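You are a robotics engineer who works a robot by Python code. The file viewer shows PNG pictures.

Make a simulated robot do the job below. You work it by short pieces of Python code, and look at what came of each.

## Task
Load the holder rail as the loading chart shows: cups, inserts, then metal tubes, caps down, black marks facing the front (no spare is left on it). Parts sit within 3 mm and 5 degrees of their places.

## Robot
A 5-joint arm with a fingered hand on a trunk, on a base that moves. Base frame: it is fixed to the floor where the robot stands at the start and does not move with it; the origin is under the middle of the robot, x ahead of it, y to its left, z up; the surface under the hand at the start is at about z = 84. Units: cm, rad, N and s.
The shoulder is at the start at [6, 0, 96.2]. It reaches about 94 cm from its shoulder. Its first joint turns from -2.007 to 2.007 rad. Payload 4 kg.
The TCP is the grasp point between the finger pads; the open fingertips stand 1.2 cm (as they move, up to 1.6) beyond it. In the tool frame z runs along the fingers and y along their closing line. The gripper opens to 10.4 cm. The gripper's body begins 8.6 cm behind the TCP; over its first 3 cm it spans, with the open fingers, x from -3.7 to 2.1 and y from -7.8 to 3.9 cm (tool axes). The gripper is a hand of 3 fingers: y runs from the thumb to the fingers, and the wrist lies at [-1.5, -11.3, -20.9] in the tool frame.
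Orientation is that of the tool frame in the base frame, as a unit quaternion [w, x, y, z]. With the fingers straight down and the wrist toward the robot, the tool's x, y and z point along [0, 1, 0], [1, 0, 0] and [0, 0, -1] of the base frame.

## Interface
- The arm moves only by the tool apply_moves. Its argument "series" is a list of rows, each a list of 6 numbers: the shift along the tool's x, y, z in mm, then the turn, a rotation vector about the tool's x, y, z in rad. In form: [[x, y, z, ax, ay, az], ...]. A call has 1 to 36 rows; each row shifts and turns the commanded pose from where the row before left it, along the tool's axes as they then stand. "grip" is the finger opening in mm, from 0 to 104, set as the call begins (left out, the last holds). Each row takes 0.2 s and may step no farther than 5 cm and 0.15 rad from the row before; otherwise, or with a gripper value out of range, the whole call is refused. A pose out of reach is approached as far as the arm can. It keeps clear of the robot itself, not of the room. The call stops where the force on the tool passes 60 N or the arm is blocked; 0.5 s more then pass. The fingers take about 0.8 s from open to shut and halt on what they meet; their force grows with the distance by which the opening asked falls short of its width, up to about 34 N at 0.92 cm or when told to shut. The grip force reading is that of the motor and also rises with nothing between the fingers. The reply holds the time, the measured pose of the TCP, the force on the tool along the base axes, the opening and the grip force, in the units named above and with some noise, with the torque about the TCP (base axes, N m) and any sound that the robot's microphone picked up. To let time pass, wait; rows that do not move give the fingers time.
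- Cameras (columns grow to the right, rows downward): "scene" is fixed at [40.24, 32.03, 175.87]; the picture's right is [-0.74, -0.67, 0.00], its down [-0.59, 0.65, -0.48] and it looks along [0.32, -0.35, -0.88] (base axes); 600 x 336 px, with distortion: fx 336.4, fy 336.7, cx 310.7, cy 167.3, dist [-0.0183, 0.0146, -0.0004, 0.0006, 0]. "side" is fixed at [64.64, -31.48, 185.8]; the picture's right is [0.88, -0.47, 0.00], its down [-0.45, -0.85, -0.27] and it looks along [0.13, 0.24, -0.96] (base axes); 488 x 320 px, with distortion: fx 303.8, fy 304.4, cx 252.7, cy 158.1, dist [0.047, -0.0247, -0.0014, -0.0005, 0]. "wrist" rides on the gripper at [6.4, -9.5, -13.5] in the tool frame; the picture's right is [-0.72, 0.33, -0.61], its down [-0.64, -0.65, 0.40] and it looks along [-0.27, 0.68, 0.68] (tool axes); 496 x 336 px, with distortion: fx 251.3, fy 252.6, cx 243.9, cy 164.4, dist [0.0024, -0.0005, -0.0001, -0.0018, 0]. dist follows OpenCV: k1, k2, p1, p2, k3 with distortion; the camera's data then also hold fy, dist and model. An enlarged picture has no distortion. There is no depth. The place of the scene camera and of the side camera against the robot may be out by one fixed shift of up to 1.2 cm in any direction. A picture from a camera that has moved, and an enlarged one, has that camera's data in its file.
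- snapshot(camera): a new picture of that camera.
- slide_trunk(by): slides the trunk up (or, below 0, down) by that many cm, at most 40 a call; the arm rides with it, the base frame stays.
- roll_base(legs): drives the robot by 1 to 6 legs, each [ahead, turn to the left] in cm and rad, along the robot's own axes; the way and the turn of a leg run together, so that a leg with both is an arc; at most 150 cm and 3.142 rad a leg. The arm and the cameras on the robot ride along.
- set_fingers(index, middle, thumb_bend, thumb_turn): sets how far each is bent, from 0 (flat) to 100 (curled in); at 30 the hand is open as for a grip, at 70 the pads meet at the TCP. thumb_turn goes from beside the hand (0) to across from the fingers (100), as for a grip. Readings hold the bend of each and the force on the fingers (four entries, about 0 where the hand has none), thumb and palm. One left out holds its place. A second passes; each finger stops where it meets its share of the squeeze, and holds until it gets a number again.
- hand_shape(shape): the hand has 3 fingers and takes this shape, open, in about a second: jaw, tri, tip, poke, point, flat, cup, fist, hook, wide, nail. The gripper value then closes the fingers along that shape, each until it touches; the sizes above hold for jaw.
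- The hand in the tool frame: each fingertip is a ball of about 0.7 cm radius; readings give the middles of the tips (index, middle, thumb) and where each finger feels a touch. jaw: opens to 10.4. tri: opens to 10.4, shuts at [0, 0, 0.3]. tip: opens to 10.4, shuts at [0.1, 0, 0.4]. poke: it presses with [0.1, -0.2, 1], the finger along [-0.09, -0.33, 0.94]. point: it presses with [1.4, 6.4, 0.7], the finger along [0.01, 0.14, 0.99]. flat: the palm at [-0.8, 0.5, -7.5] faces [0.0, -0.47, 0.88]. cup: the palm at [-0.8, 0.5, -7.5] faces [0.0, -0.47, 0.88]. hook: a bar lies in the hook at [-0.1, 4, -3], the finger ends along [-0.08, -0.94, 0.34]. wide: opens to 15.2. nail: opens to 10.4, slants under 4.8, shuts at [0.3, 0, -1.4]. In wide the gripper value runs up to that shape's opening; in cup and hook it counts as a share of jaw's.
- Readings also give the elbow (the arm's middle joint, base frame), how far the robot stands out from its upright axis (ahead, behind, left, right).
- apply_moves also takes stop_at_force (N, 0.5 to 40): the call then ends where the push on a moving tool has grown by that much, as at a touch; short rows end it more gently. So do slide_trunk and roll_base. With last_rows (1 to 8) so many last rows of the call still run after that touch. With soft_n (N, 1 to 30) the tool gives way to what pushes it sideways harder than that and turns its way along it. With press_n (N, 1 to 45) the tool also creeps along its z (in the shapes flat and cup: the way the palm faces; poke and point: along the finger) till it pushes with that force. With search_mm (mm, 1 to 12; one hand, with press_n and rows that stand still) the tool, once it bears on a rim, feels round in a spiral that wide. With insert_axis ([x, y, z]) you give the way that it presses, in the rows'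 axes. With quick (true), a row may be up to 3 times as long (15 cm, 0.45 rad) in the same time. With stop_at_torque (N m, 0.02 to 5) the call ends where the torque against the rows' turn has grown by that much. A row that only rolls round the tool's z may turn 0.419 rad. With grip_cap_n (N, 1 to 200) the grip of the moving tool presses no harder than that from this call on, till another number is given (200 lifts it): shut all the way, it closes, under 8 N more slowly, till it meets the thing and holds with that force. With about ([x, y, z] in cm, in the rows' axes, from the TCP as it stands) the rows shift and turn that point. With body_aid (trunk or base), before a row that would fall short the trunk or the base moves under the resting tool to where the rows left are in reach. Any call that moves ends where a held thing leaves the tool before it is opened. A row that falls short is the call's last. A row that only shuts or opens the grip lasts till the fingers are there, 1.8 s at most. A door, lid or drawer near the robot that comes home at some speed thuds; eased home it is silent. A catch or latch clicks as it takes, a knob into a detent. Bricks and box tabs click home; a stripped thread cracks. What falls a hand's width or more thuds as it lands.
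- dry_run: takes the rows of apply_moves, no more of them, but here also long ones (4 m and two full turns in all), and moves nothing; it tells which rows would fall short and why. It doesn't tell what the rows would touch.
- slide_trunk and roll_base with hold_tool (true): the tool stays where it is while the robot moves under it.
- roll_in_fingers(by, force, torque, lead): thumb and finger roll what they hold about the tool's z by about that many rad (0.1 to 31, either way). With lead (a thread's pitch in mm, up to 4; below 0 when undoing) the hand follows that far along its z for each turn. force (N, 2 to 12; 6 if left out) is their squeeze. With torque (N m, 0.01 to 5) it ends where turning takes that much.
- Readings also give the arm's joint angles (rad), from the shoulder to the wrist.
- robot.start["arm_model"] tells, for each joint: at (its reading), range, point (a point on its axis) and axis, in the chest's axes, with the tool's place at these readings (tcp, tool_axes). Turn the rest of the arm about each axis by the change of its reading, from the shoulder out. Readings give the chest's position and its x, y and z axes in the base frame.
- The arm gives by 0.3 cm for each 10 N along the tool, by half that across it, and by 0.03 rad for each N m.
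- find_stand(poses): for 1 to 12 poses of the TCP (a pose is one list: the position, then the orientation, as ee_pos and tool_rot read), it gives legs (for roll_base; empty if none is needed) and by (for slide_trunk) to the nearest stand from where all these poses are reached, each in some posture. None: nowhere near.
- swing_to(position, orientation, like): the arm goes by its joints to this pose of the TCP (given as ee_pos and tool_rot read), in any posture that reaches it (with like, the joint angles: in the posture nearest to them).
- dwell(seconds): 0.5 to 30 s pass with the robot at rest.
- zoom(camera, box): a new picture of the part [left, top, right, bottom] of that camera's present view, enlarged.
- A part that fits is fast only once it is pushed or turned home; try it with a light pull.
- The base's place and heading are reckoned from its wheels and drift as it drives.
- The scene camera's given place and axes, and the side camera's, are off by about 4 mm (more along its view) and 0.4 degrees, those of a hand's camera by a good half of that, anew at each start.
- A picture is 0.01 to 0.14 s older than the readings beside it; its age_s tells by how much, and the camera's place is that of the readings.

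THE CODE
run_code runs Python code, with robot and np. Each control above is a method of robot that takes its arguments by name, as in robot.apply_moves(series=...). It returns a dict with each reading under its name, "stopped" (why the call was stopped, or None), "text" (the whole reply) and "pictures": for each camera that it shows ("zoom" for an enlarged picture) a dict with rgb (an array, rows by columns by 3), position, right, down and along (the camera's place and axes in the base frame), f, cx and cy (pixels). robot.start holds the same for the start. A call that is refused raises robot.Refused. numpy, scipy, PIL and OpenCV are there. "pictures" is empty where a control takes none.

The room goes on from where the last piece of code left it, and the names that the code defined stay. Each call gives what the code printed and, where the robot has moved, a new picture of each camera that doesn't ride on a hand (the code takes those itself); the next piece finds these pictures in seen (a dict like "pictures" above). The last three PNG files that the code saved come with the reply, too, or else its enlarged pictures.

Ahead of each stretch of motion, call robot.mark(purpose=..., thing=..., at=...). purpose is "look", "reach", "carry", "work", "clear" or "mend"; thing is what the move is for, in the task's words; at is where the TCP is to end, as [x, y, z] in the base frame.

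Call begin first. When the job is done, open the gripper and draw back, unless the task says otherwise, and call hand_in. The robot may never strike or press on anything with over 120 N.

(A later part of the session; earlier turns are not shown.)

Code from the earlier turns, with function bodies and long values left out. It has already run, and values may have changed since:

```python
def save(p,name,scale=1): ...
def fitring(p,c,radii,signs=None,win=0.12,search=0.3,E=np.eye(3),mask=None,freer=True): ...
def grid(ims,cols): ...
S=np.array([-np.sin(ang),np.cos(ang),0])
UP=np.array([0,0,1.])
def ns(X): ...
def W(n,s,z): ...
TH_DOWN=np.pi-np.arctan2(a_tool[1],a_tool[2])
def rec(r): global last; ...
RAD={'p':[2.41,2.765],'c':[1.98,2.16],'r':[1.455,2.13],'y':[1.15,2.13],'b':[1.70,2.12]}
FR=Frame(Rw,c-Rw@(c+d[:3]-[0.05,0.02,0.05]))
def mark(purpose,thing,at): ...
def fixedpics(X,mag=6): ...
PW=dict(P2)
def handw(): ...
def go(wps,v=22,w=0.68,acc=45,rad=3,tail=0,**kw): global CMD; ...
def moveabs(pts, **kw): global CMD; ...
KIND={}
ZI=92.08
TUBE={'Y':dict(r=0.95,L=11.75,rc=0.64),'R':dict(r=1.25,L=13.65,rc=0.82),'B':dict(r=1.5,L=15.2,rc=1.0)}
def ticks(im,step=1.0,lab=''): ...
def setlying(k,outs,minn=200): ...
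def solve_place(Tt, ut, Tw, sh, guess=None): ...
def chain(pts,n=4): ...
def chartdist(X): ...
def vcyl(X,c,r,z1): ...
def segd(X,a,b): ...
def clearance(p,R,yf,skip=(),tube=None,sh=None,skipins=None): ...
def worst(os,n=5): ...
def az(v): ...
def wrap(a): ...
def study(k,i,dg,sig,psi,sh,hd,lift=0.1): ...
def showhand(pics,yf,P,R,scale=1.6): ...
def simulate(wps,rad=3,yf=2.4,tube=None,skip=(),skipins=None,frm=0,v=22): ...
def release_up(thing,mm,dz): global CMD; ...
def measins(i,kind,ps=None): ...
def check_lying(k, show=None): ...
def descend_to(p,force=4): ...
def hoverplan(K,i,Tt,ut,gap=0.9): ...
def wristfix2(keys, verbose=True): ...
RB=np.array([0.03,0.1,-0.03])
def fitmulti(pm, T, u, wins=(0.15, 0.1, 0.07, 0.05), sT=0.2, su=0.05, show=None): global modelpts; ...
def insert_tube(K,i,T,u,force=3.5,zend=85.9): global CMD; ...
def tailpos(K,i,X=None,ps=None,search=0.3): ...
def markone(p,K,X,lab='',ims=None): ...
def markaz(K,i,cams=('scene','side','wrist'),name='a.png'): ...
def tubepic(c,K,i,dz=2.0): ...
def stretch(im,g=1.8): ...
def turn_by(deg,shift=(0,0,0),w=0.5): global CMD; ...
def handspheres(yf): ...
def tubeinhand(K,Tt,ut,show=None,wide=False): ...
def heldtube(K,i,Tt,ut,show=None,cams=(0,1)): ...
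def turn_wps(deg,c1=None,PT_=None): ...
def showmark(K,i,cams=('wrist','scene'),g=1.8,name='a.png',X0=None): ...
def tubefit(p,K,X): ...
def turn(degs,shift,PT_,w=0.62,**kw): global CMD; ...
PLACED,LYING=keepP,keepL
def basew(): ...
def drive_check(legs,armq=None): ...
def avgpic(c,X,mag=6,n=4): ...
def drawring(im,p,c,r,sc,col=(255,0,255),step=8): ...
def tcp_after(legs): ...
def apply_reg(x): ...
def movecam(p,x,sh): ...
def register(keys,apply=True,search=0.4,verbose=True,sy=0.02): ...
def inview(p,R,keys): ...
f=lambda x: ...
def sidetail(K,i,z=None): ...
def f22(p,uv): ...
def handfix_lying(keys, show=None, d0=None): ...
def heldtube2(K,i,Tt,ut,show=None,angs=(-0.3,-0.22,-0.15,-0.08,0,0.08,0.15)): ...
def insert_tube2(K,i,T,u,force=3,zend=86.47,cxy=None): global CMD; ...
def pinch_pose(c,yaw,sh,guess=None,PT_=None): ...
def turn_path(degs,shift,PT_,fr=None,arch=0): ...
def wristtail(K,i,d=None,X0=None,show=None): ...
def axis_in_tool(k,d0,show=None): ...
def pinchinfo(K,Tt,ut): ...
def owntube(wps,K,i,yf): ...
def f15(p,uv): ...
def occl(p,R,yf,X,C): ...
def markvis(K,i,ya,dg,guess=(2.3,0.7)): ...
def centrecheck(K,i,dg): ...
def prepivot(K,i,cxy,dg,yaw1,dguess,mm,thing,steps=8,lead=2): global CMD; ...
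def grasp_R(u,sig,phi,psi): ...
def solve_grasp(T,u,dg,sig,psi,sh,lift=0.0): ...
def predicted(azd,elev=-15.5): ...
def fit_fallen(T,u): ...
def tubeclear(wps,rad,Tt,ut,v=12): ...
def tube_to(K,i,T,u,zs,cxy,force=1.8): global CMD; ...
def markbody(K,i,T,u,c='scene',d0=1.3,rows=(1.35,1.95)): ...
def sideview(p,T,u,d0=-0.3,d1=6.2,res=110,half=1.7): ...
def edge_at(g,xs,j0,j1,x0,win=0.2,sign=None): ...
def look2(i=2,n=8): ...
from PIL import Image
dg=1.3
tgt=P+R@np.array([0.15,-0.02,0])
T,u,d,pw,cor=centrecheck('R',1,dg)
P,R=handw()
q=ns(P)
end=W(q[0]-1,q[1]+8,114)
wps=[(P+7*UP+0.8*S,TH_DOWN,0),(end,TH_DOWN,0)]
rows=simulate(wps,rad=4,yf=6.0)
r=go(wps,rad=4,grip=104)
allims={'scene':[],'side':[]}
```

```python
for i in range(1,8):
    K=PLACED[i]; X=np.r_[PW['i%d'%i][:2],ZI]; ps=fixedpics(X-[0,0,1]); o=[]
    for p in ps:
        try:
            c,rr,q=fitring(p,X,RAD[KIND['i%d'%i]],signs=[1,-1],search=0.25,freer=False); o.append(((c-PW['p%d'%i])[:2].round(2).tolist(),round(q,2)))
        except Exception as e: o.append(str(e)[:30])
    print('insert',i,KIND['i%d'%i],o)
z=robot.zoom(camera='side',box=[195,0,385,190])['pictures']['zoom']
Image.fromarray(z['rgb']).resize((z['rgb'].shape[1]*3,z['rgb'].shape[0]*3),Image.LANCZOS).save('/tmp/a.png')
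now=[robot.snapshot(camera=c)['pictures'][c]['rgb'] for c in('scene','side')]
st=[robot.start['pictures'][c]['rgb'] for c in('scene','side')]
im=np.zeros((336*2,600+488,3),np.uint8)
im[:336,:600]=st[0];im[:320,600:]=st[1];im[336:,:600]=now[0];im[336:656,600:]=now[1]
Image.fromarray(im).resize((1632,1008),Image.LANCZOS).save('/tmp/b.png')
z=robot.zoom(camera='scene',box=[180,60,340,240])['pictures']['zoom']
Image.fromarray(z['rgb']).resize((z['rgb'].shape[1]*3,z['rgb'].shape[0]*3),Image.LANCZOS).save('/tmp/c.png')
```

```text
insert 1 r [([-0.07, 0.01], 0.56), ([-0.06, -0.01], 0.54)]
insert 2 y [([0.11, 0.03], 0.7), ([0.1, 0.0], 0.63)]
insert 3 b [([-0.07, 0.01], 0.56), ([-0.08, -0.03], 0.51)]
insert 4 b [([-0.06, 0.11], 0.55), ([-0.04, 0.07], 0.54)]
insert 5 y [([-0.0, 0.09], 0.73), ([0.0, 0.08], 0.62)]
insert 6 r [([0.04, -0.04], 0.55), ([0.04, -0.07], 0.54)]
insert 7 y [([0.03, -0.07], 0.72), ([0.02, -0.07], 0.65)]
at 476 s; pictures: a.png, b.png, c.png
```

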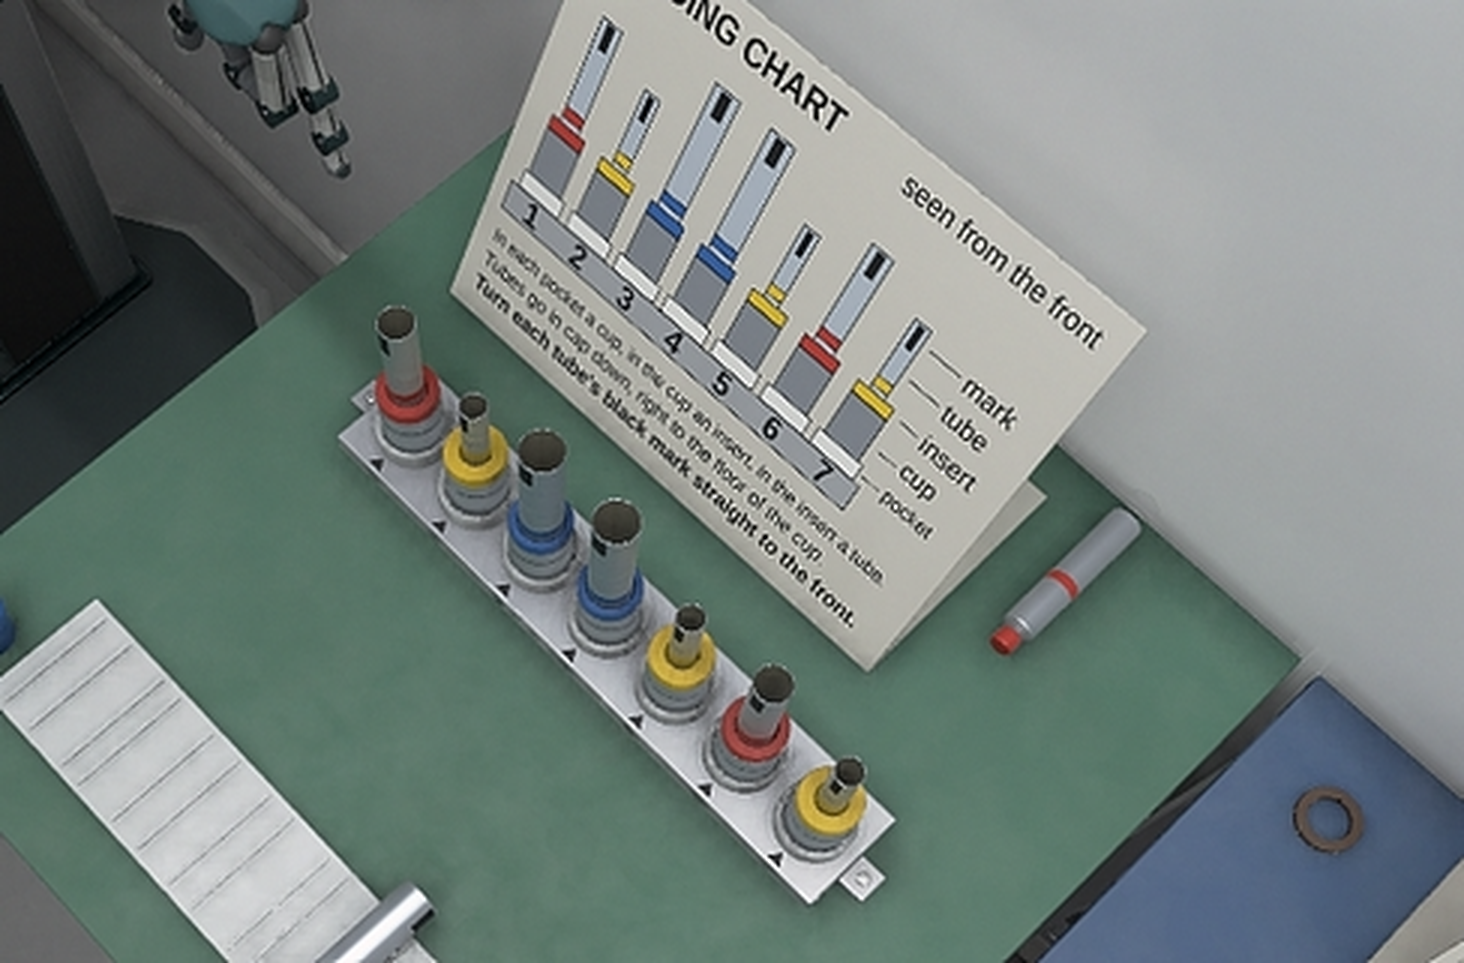

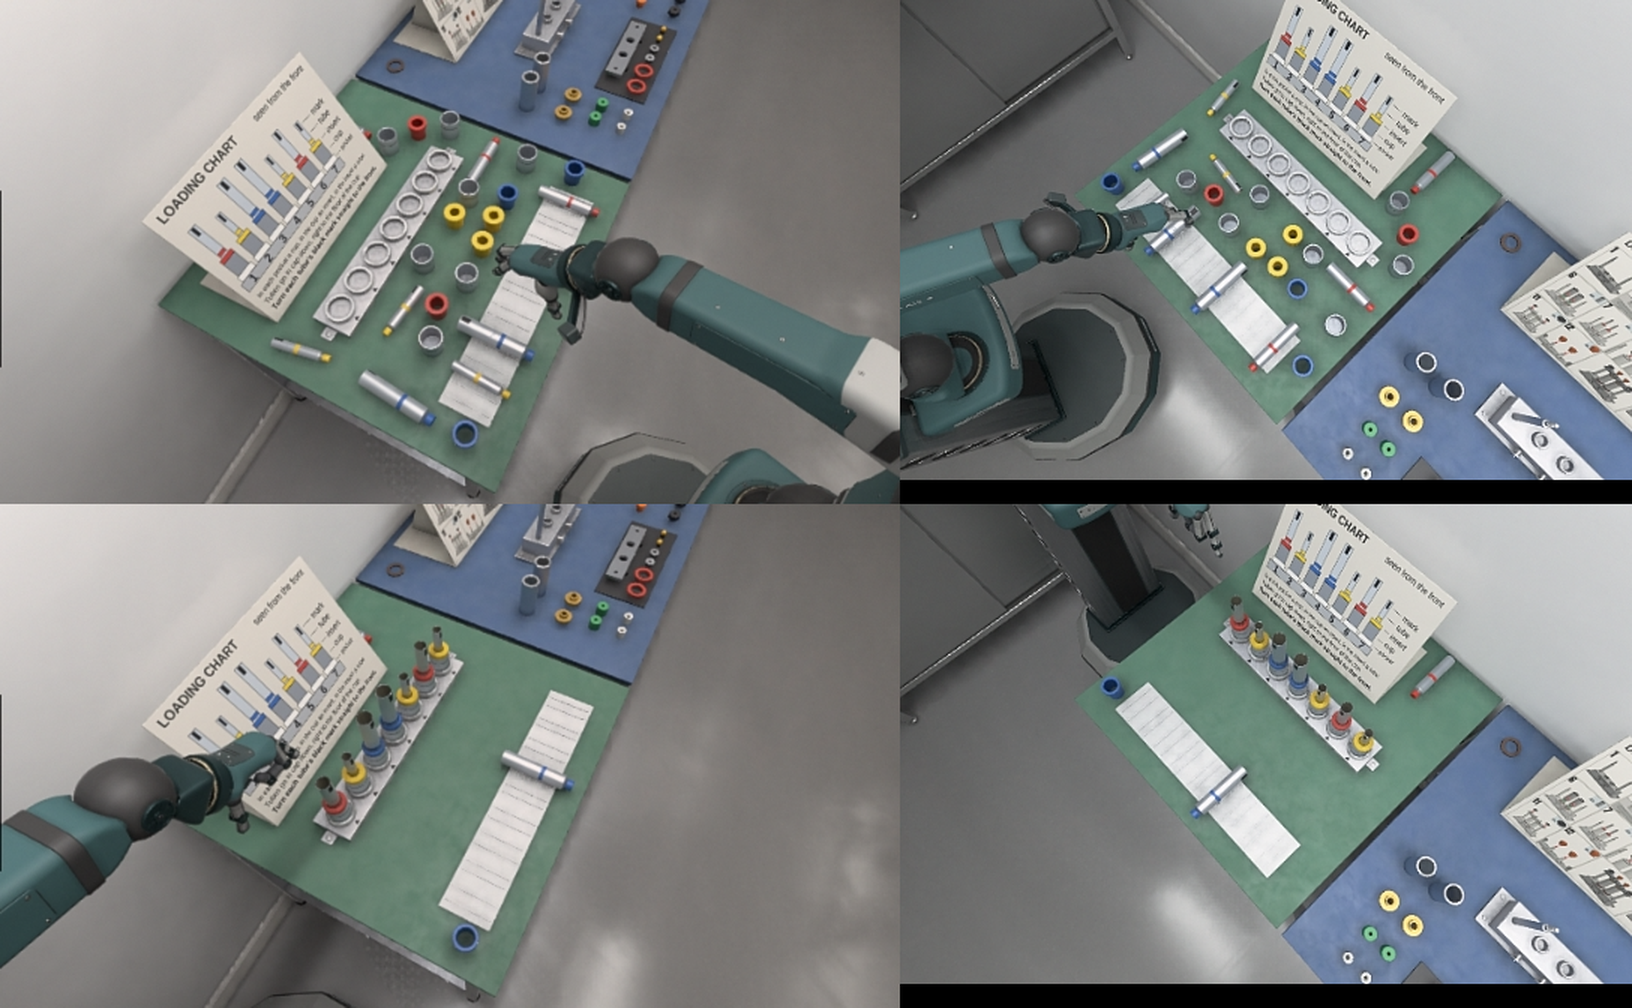

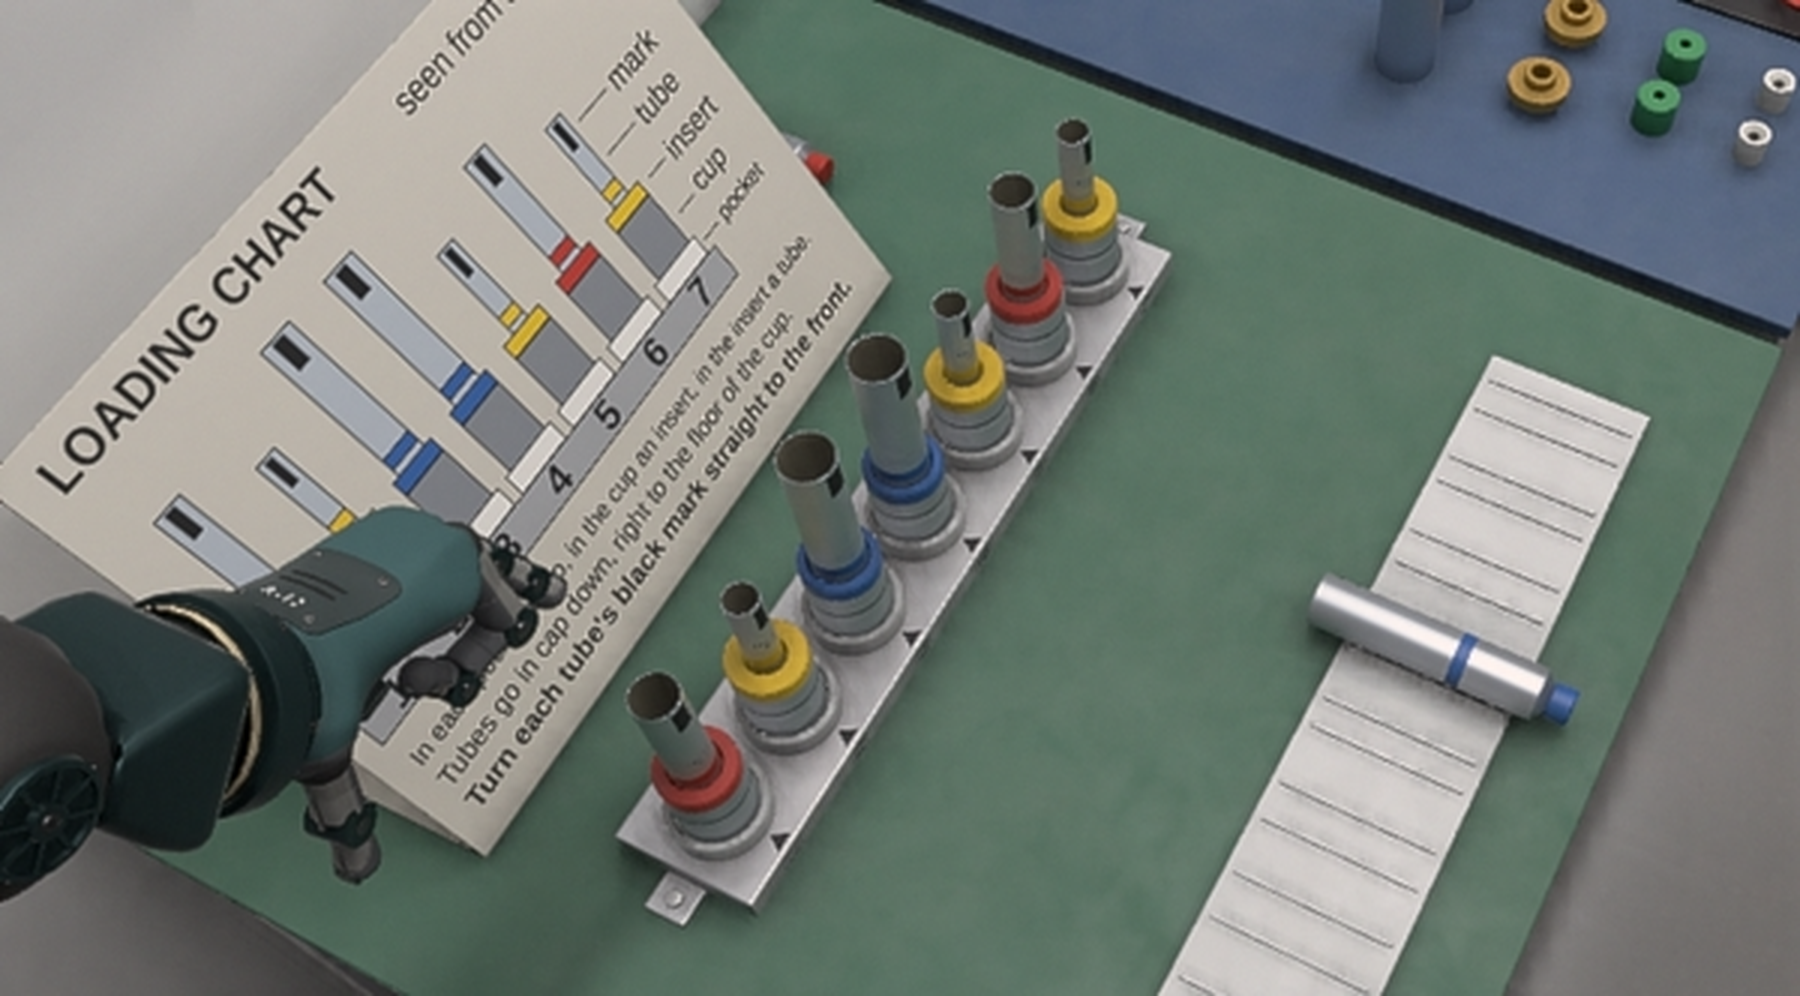

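```python
for i in range(1,8):
    out,ims=showmark(PLACED[i],i,cams=('scene','side'),name=None)
Image.fromarray(robot.snapshot(camera='side')['pictures']['side']['rgb']).save('/tmp/a.png')
```

```text
scene 1 tail [ -0.169   0.057 100.12 ] [ 0.002 -0.     1.   ] 0.98 centre by edge [(0.1, -1, 0.99, 0.102), (-1.2, 1, 0.63, 0.057)]
   side 1 tail [ -0.124  -0.02  100.116] [ 0.002 -0.     1.   ] 0.78 centre by edge [(36.2, -1, 0.74, 0.016), (-2.3, 1, 0.8, 0.075)]
   scene 2 tail [ 0.165  0.021 98.06 ] [ 0.007 -0.002  1.   ] 0.9 centre by edge [(2.0, -1, 0.96, 0.076), (-0.1, 1, 0.51, 0.032)]
   side 2 tail [ 0.192 -0.017 98.06 ] [0.007 0.003 1.   ] 0.7 centre by edge [(0.7, -1, 0.29, 0.023), (-1.8, 1, 0.85, 0.059)]
   scene 3 tail [ -0.154  -0.017 101.67 ] [-0.002  0.002  1.   ] 0.91 centre by edge [(2.4, -1, 0.92, 0.097), (0.8, 1, 0.4, 0.037)]
   side 3 tail [ -0.101  -0.145 101.671] [ 0.002 -0.001  1.   ] 0.88 centre by edge [(1.7, -1, 0.37, 0.035), (0.3, 1, 0.91, 0.115)]
   scene 4 tail [ -0.168   0.174 101.669] [-0.001  0.003  1.   ] 0.9 centre by edge [(2.3, -1, 0.88, 0.096), (0.9, 1, 0.32, 0.03)]
   side 4 tail [ -0.125   0.053 101.67 ] [0.001 0.    1.   ] 0.9 centre by edge [(1.3, -1, 0.46, 0.063), (-0.2, 1, 0.94, 0.098)]
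   scene 5 tail [ 0.021  0.153 98.055] [ 0.006 -0.003  1.   ] 0.73 centre by edge [(2.1, -1, 0.85, 0.057), (-3.3, 1, 0.32, 0.014)]
   side 5 tail [ 0.032  0.113 98.059] [0.004 0.006 1.   ] 0.8 centre by edge [(0.9, -1, 0.58, 0.038), (-1.7, 1, 0.98, 0.077)]
   scene 6 tail [ -0.07    0.037 100.108] [0.002 0.001 1.   ] 0.61 centre by edge [(1.5, -1, 0.82, 0.062), (-38.5, 1, 0.77, 0.012)]
   side 6 tail [ -0.059  -0.04  100.122] [0.002 0.002 1.   ] 0.92 centre by edge [(-0.6, -1, 0.69, 0.084), (-1.2, 1, 1.0, 0.086)]
   scene 7 tail [ 0.04  -0.015 98.056] [0.015 0.002 1.   ] 0.59 centre by edge [(1.6, -1, 0.79, 0.052), (-7.0, 1, 0.29, 0.014)]
   side 7 tail [ 0.044 -0.041 98.064] [0.016 0.011 1.   ] 0.87 centre by edge [(0.1, -1, 0.83, 0.076), (-1.9, 1, 0.99, 0.072)]
at 499 s; pictures: a.png
```

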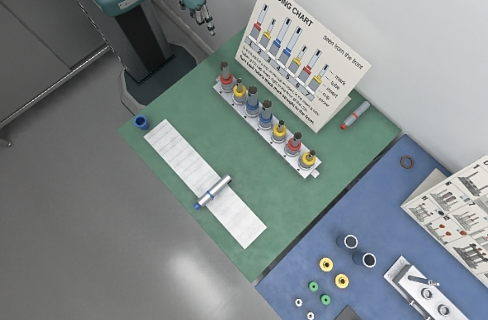

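Request:
hand_in()

```text
Handed in.
```

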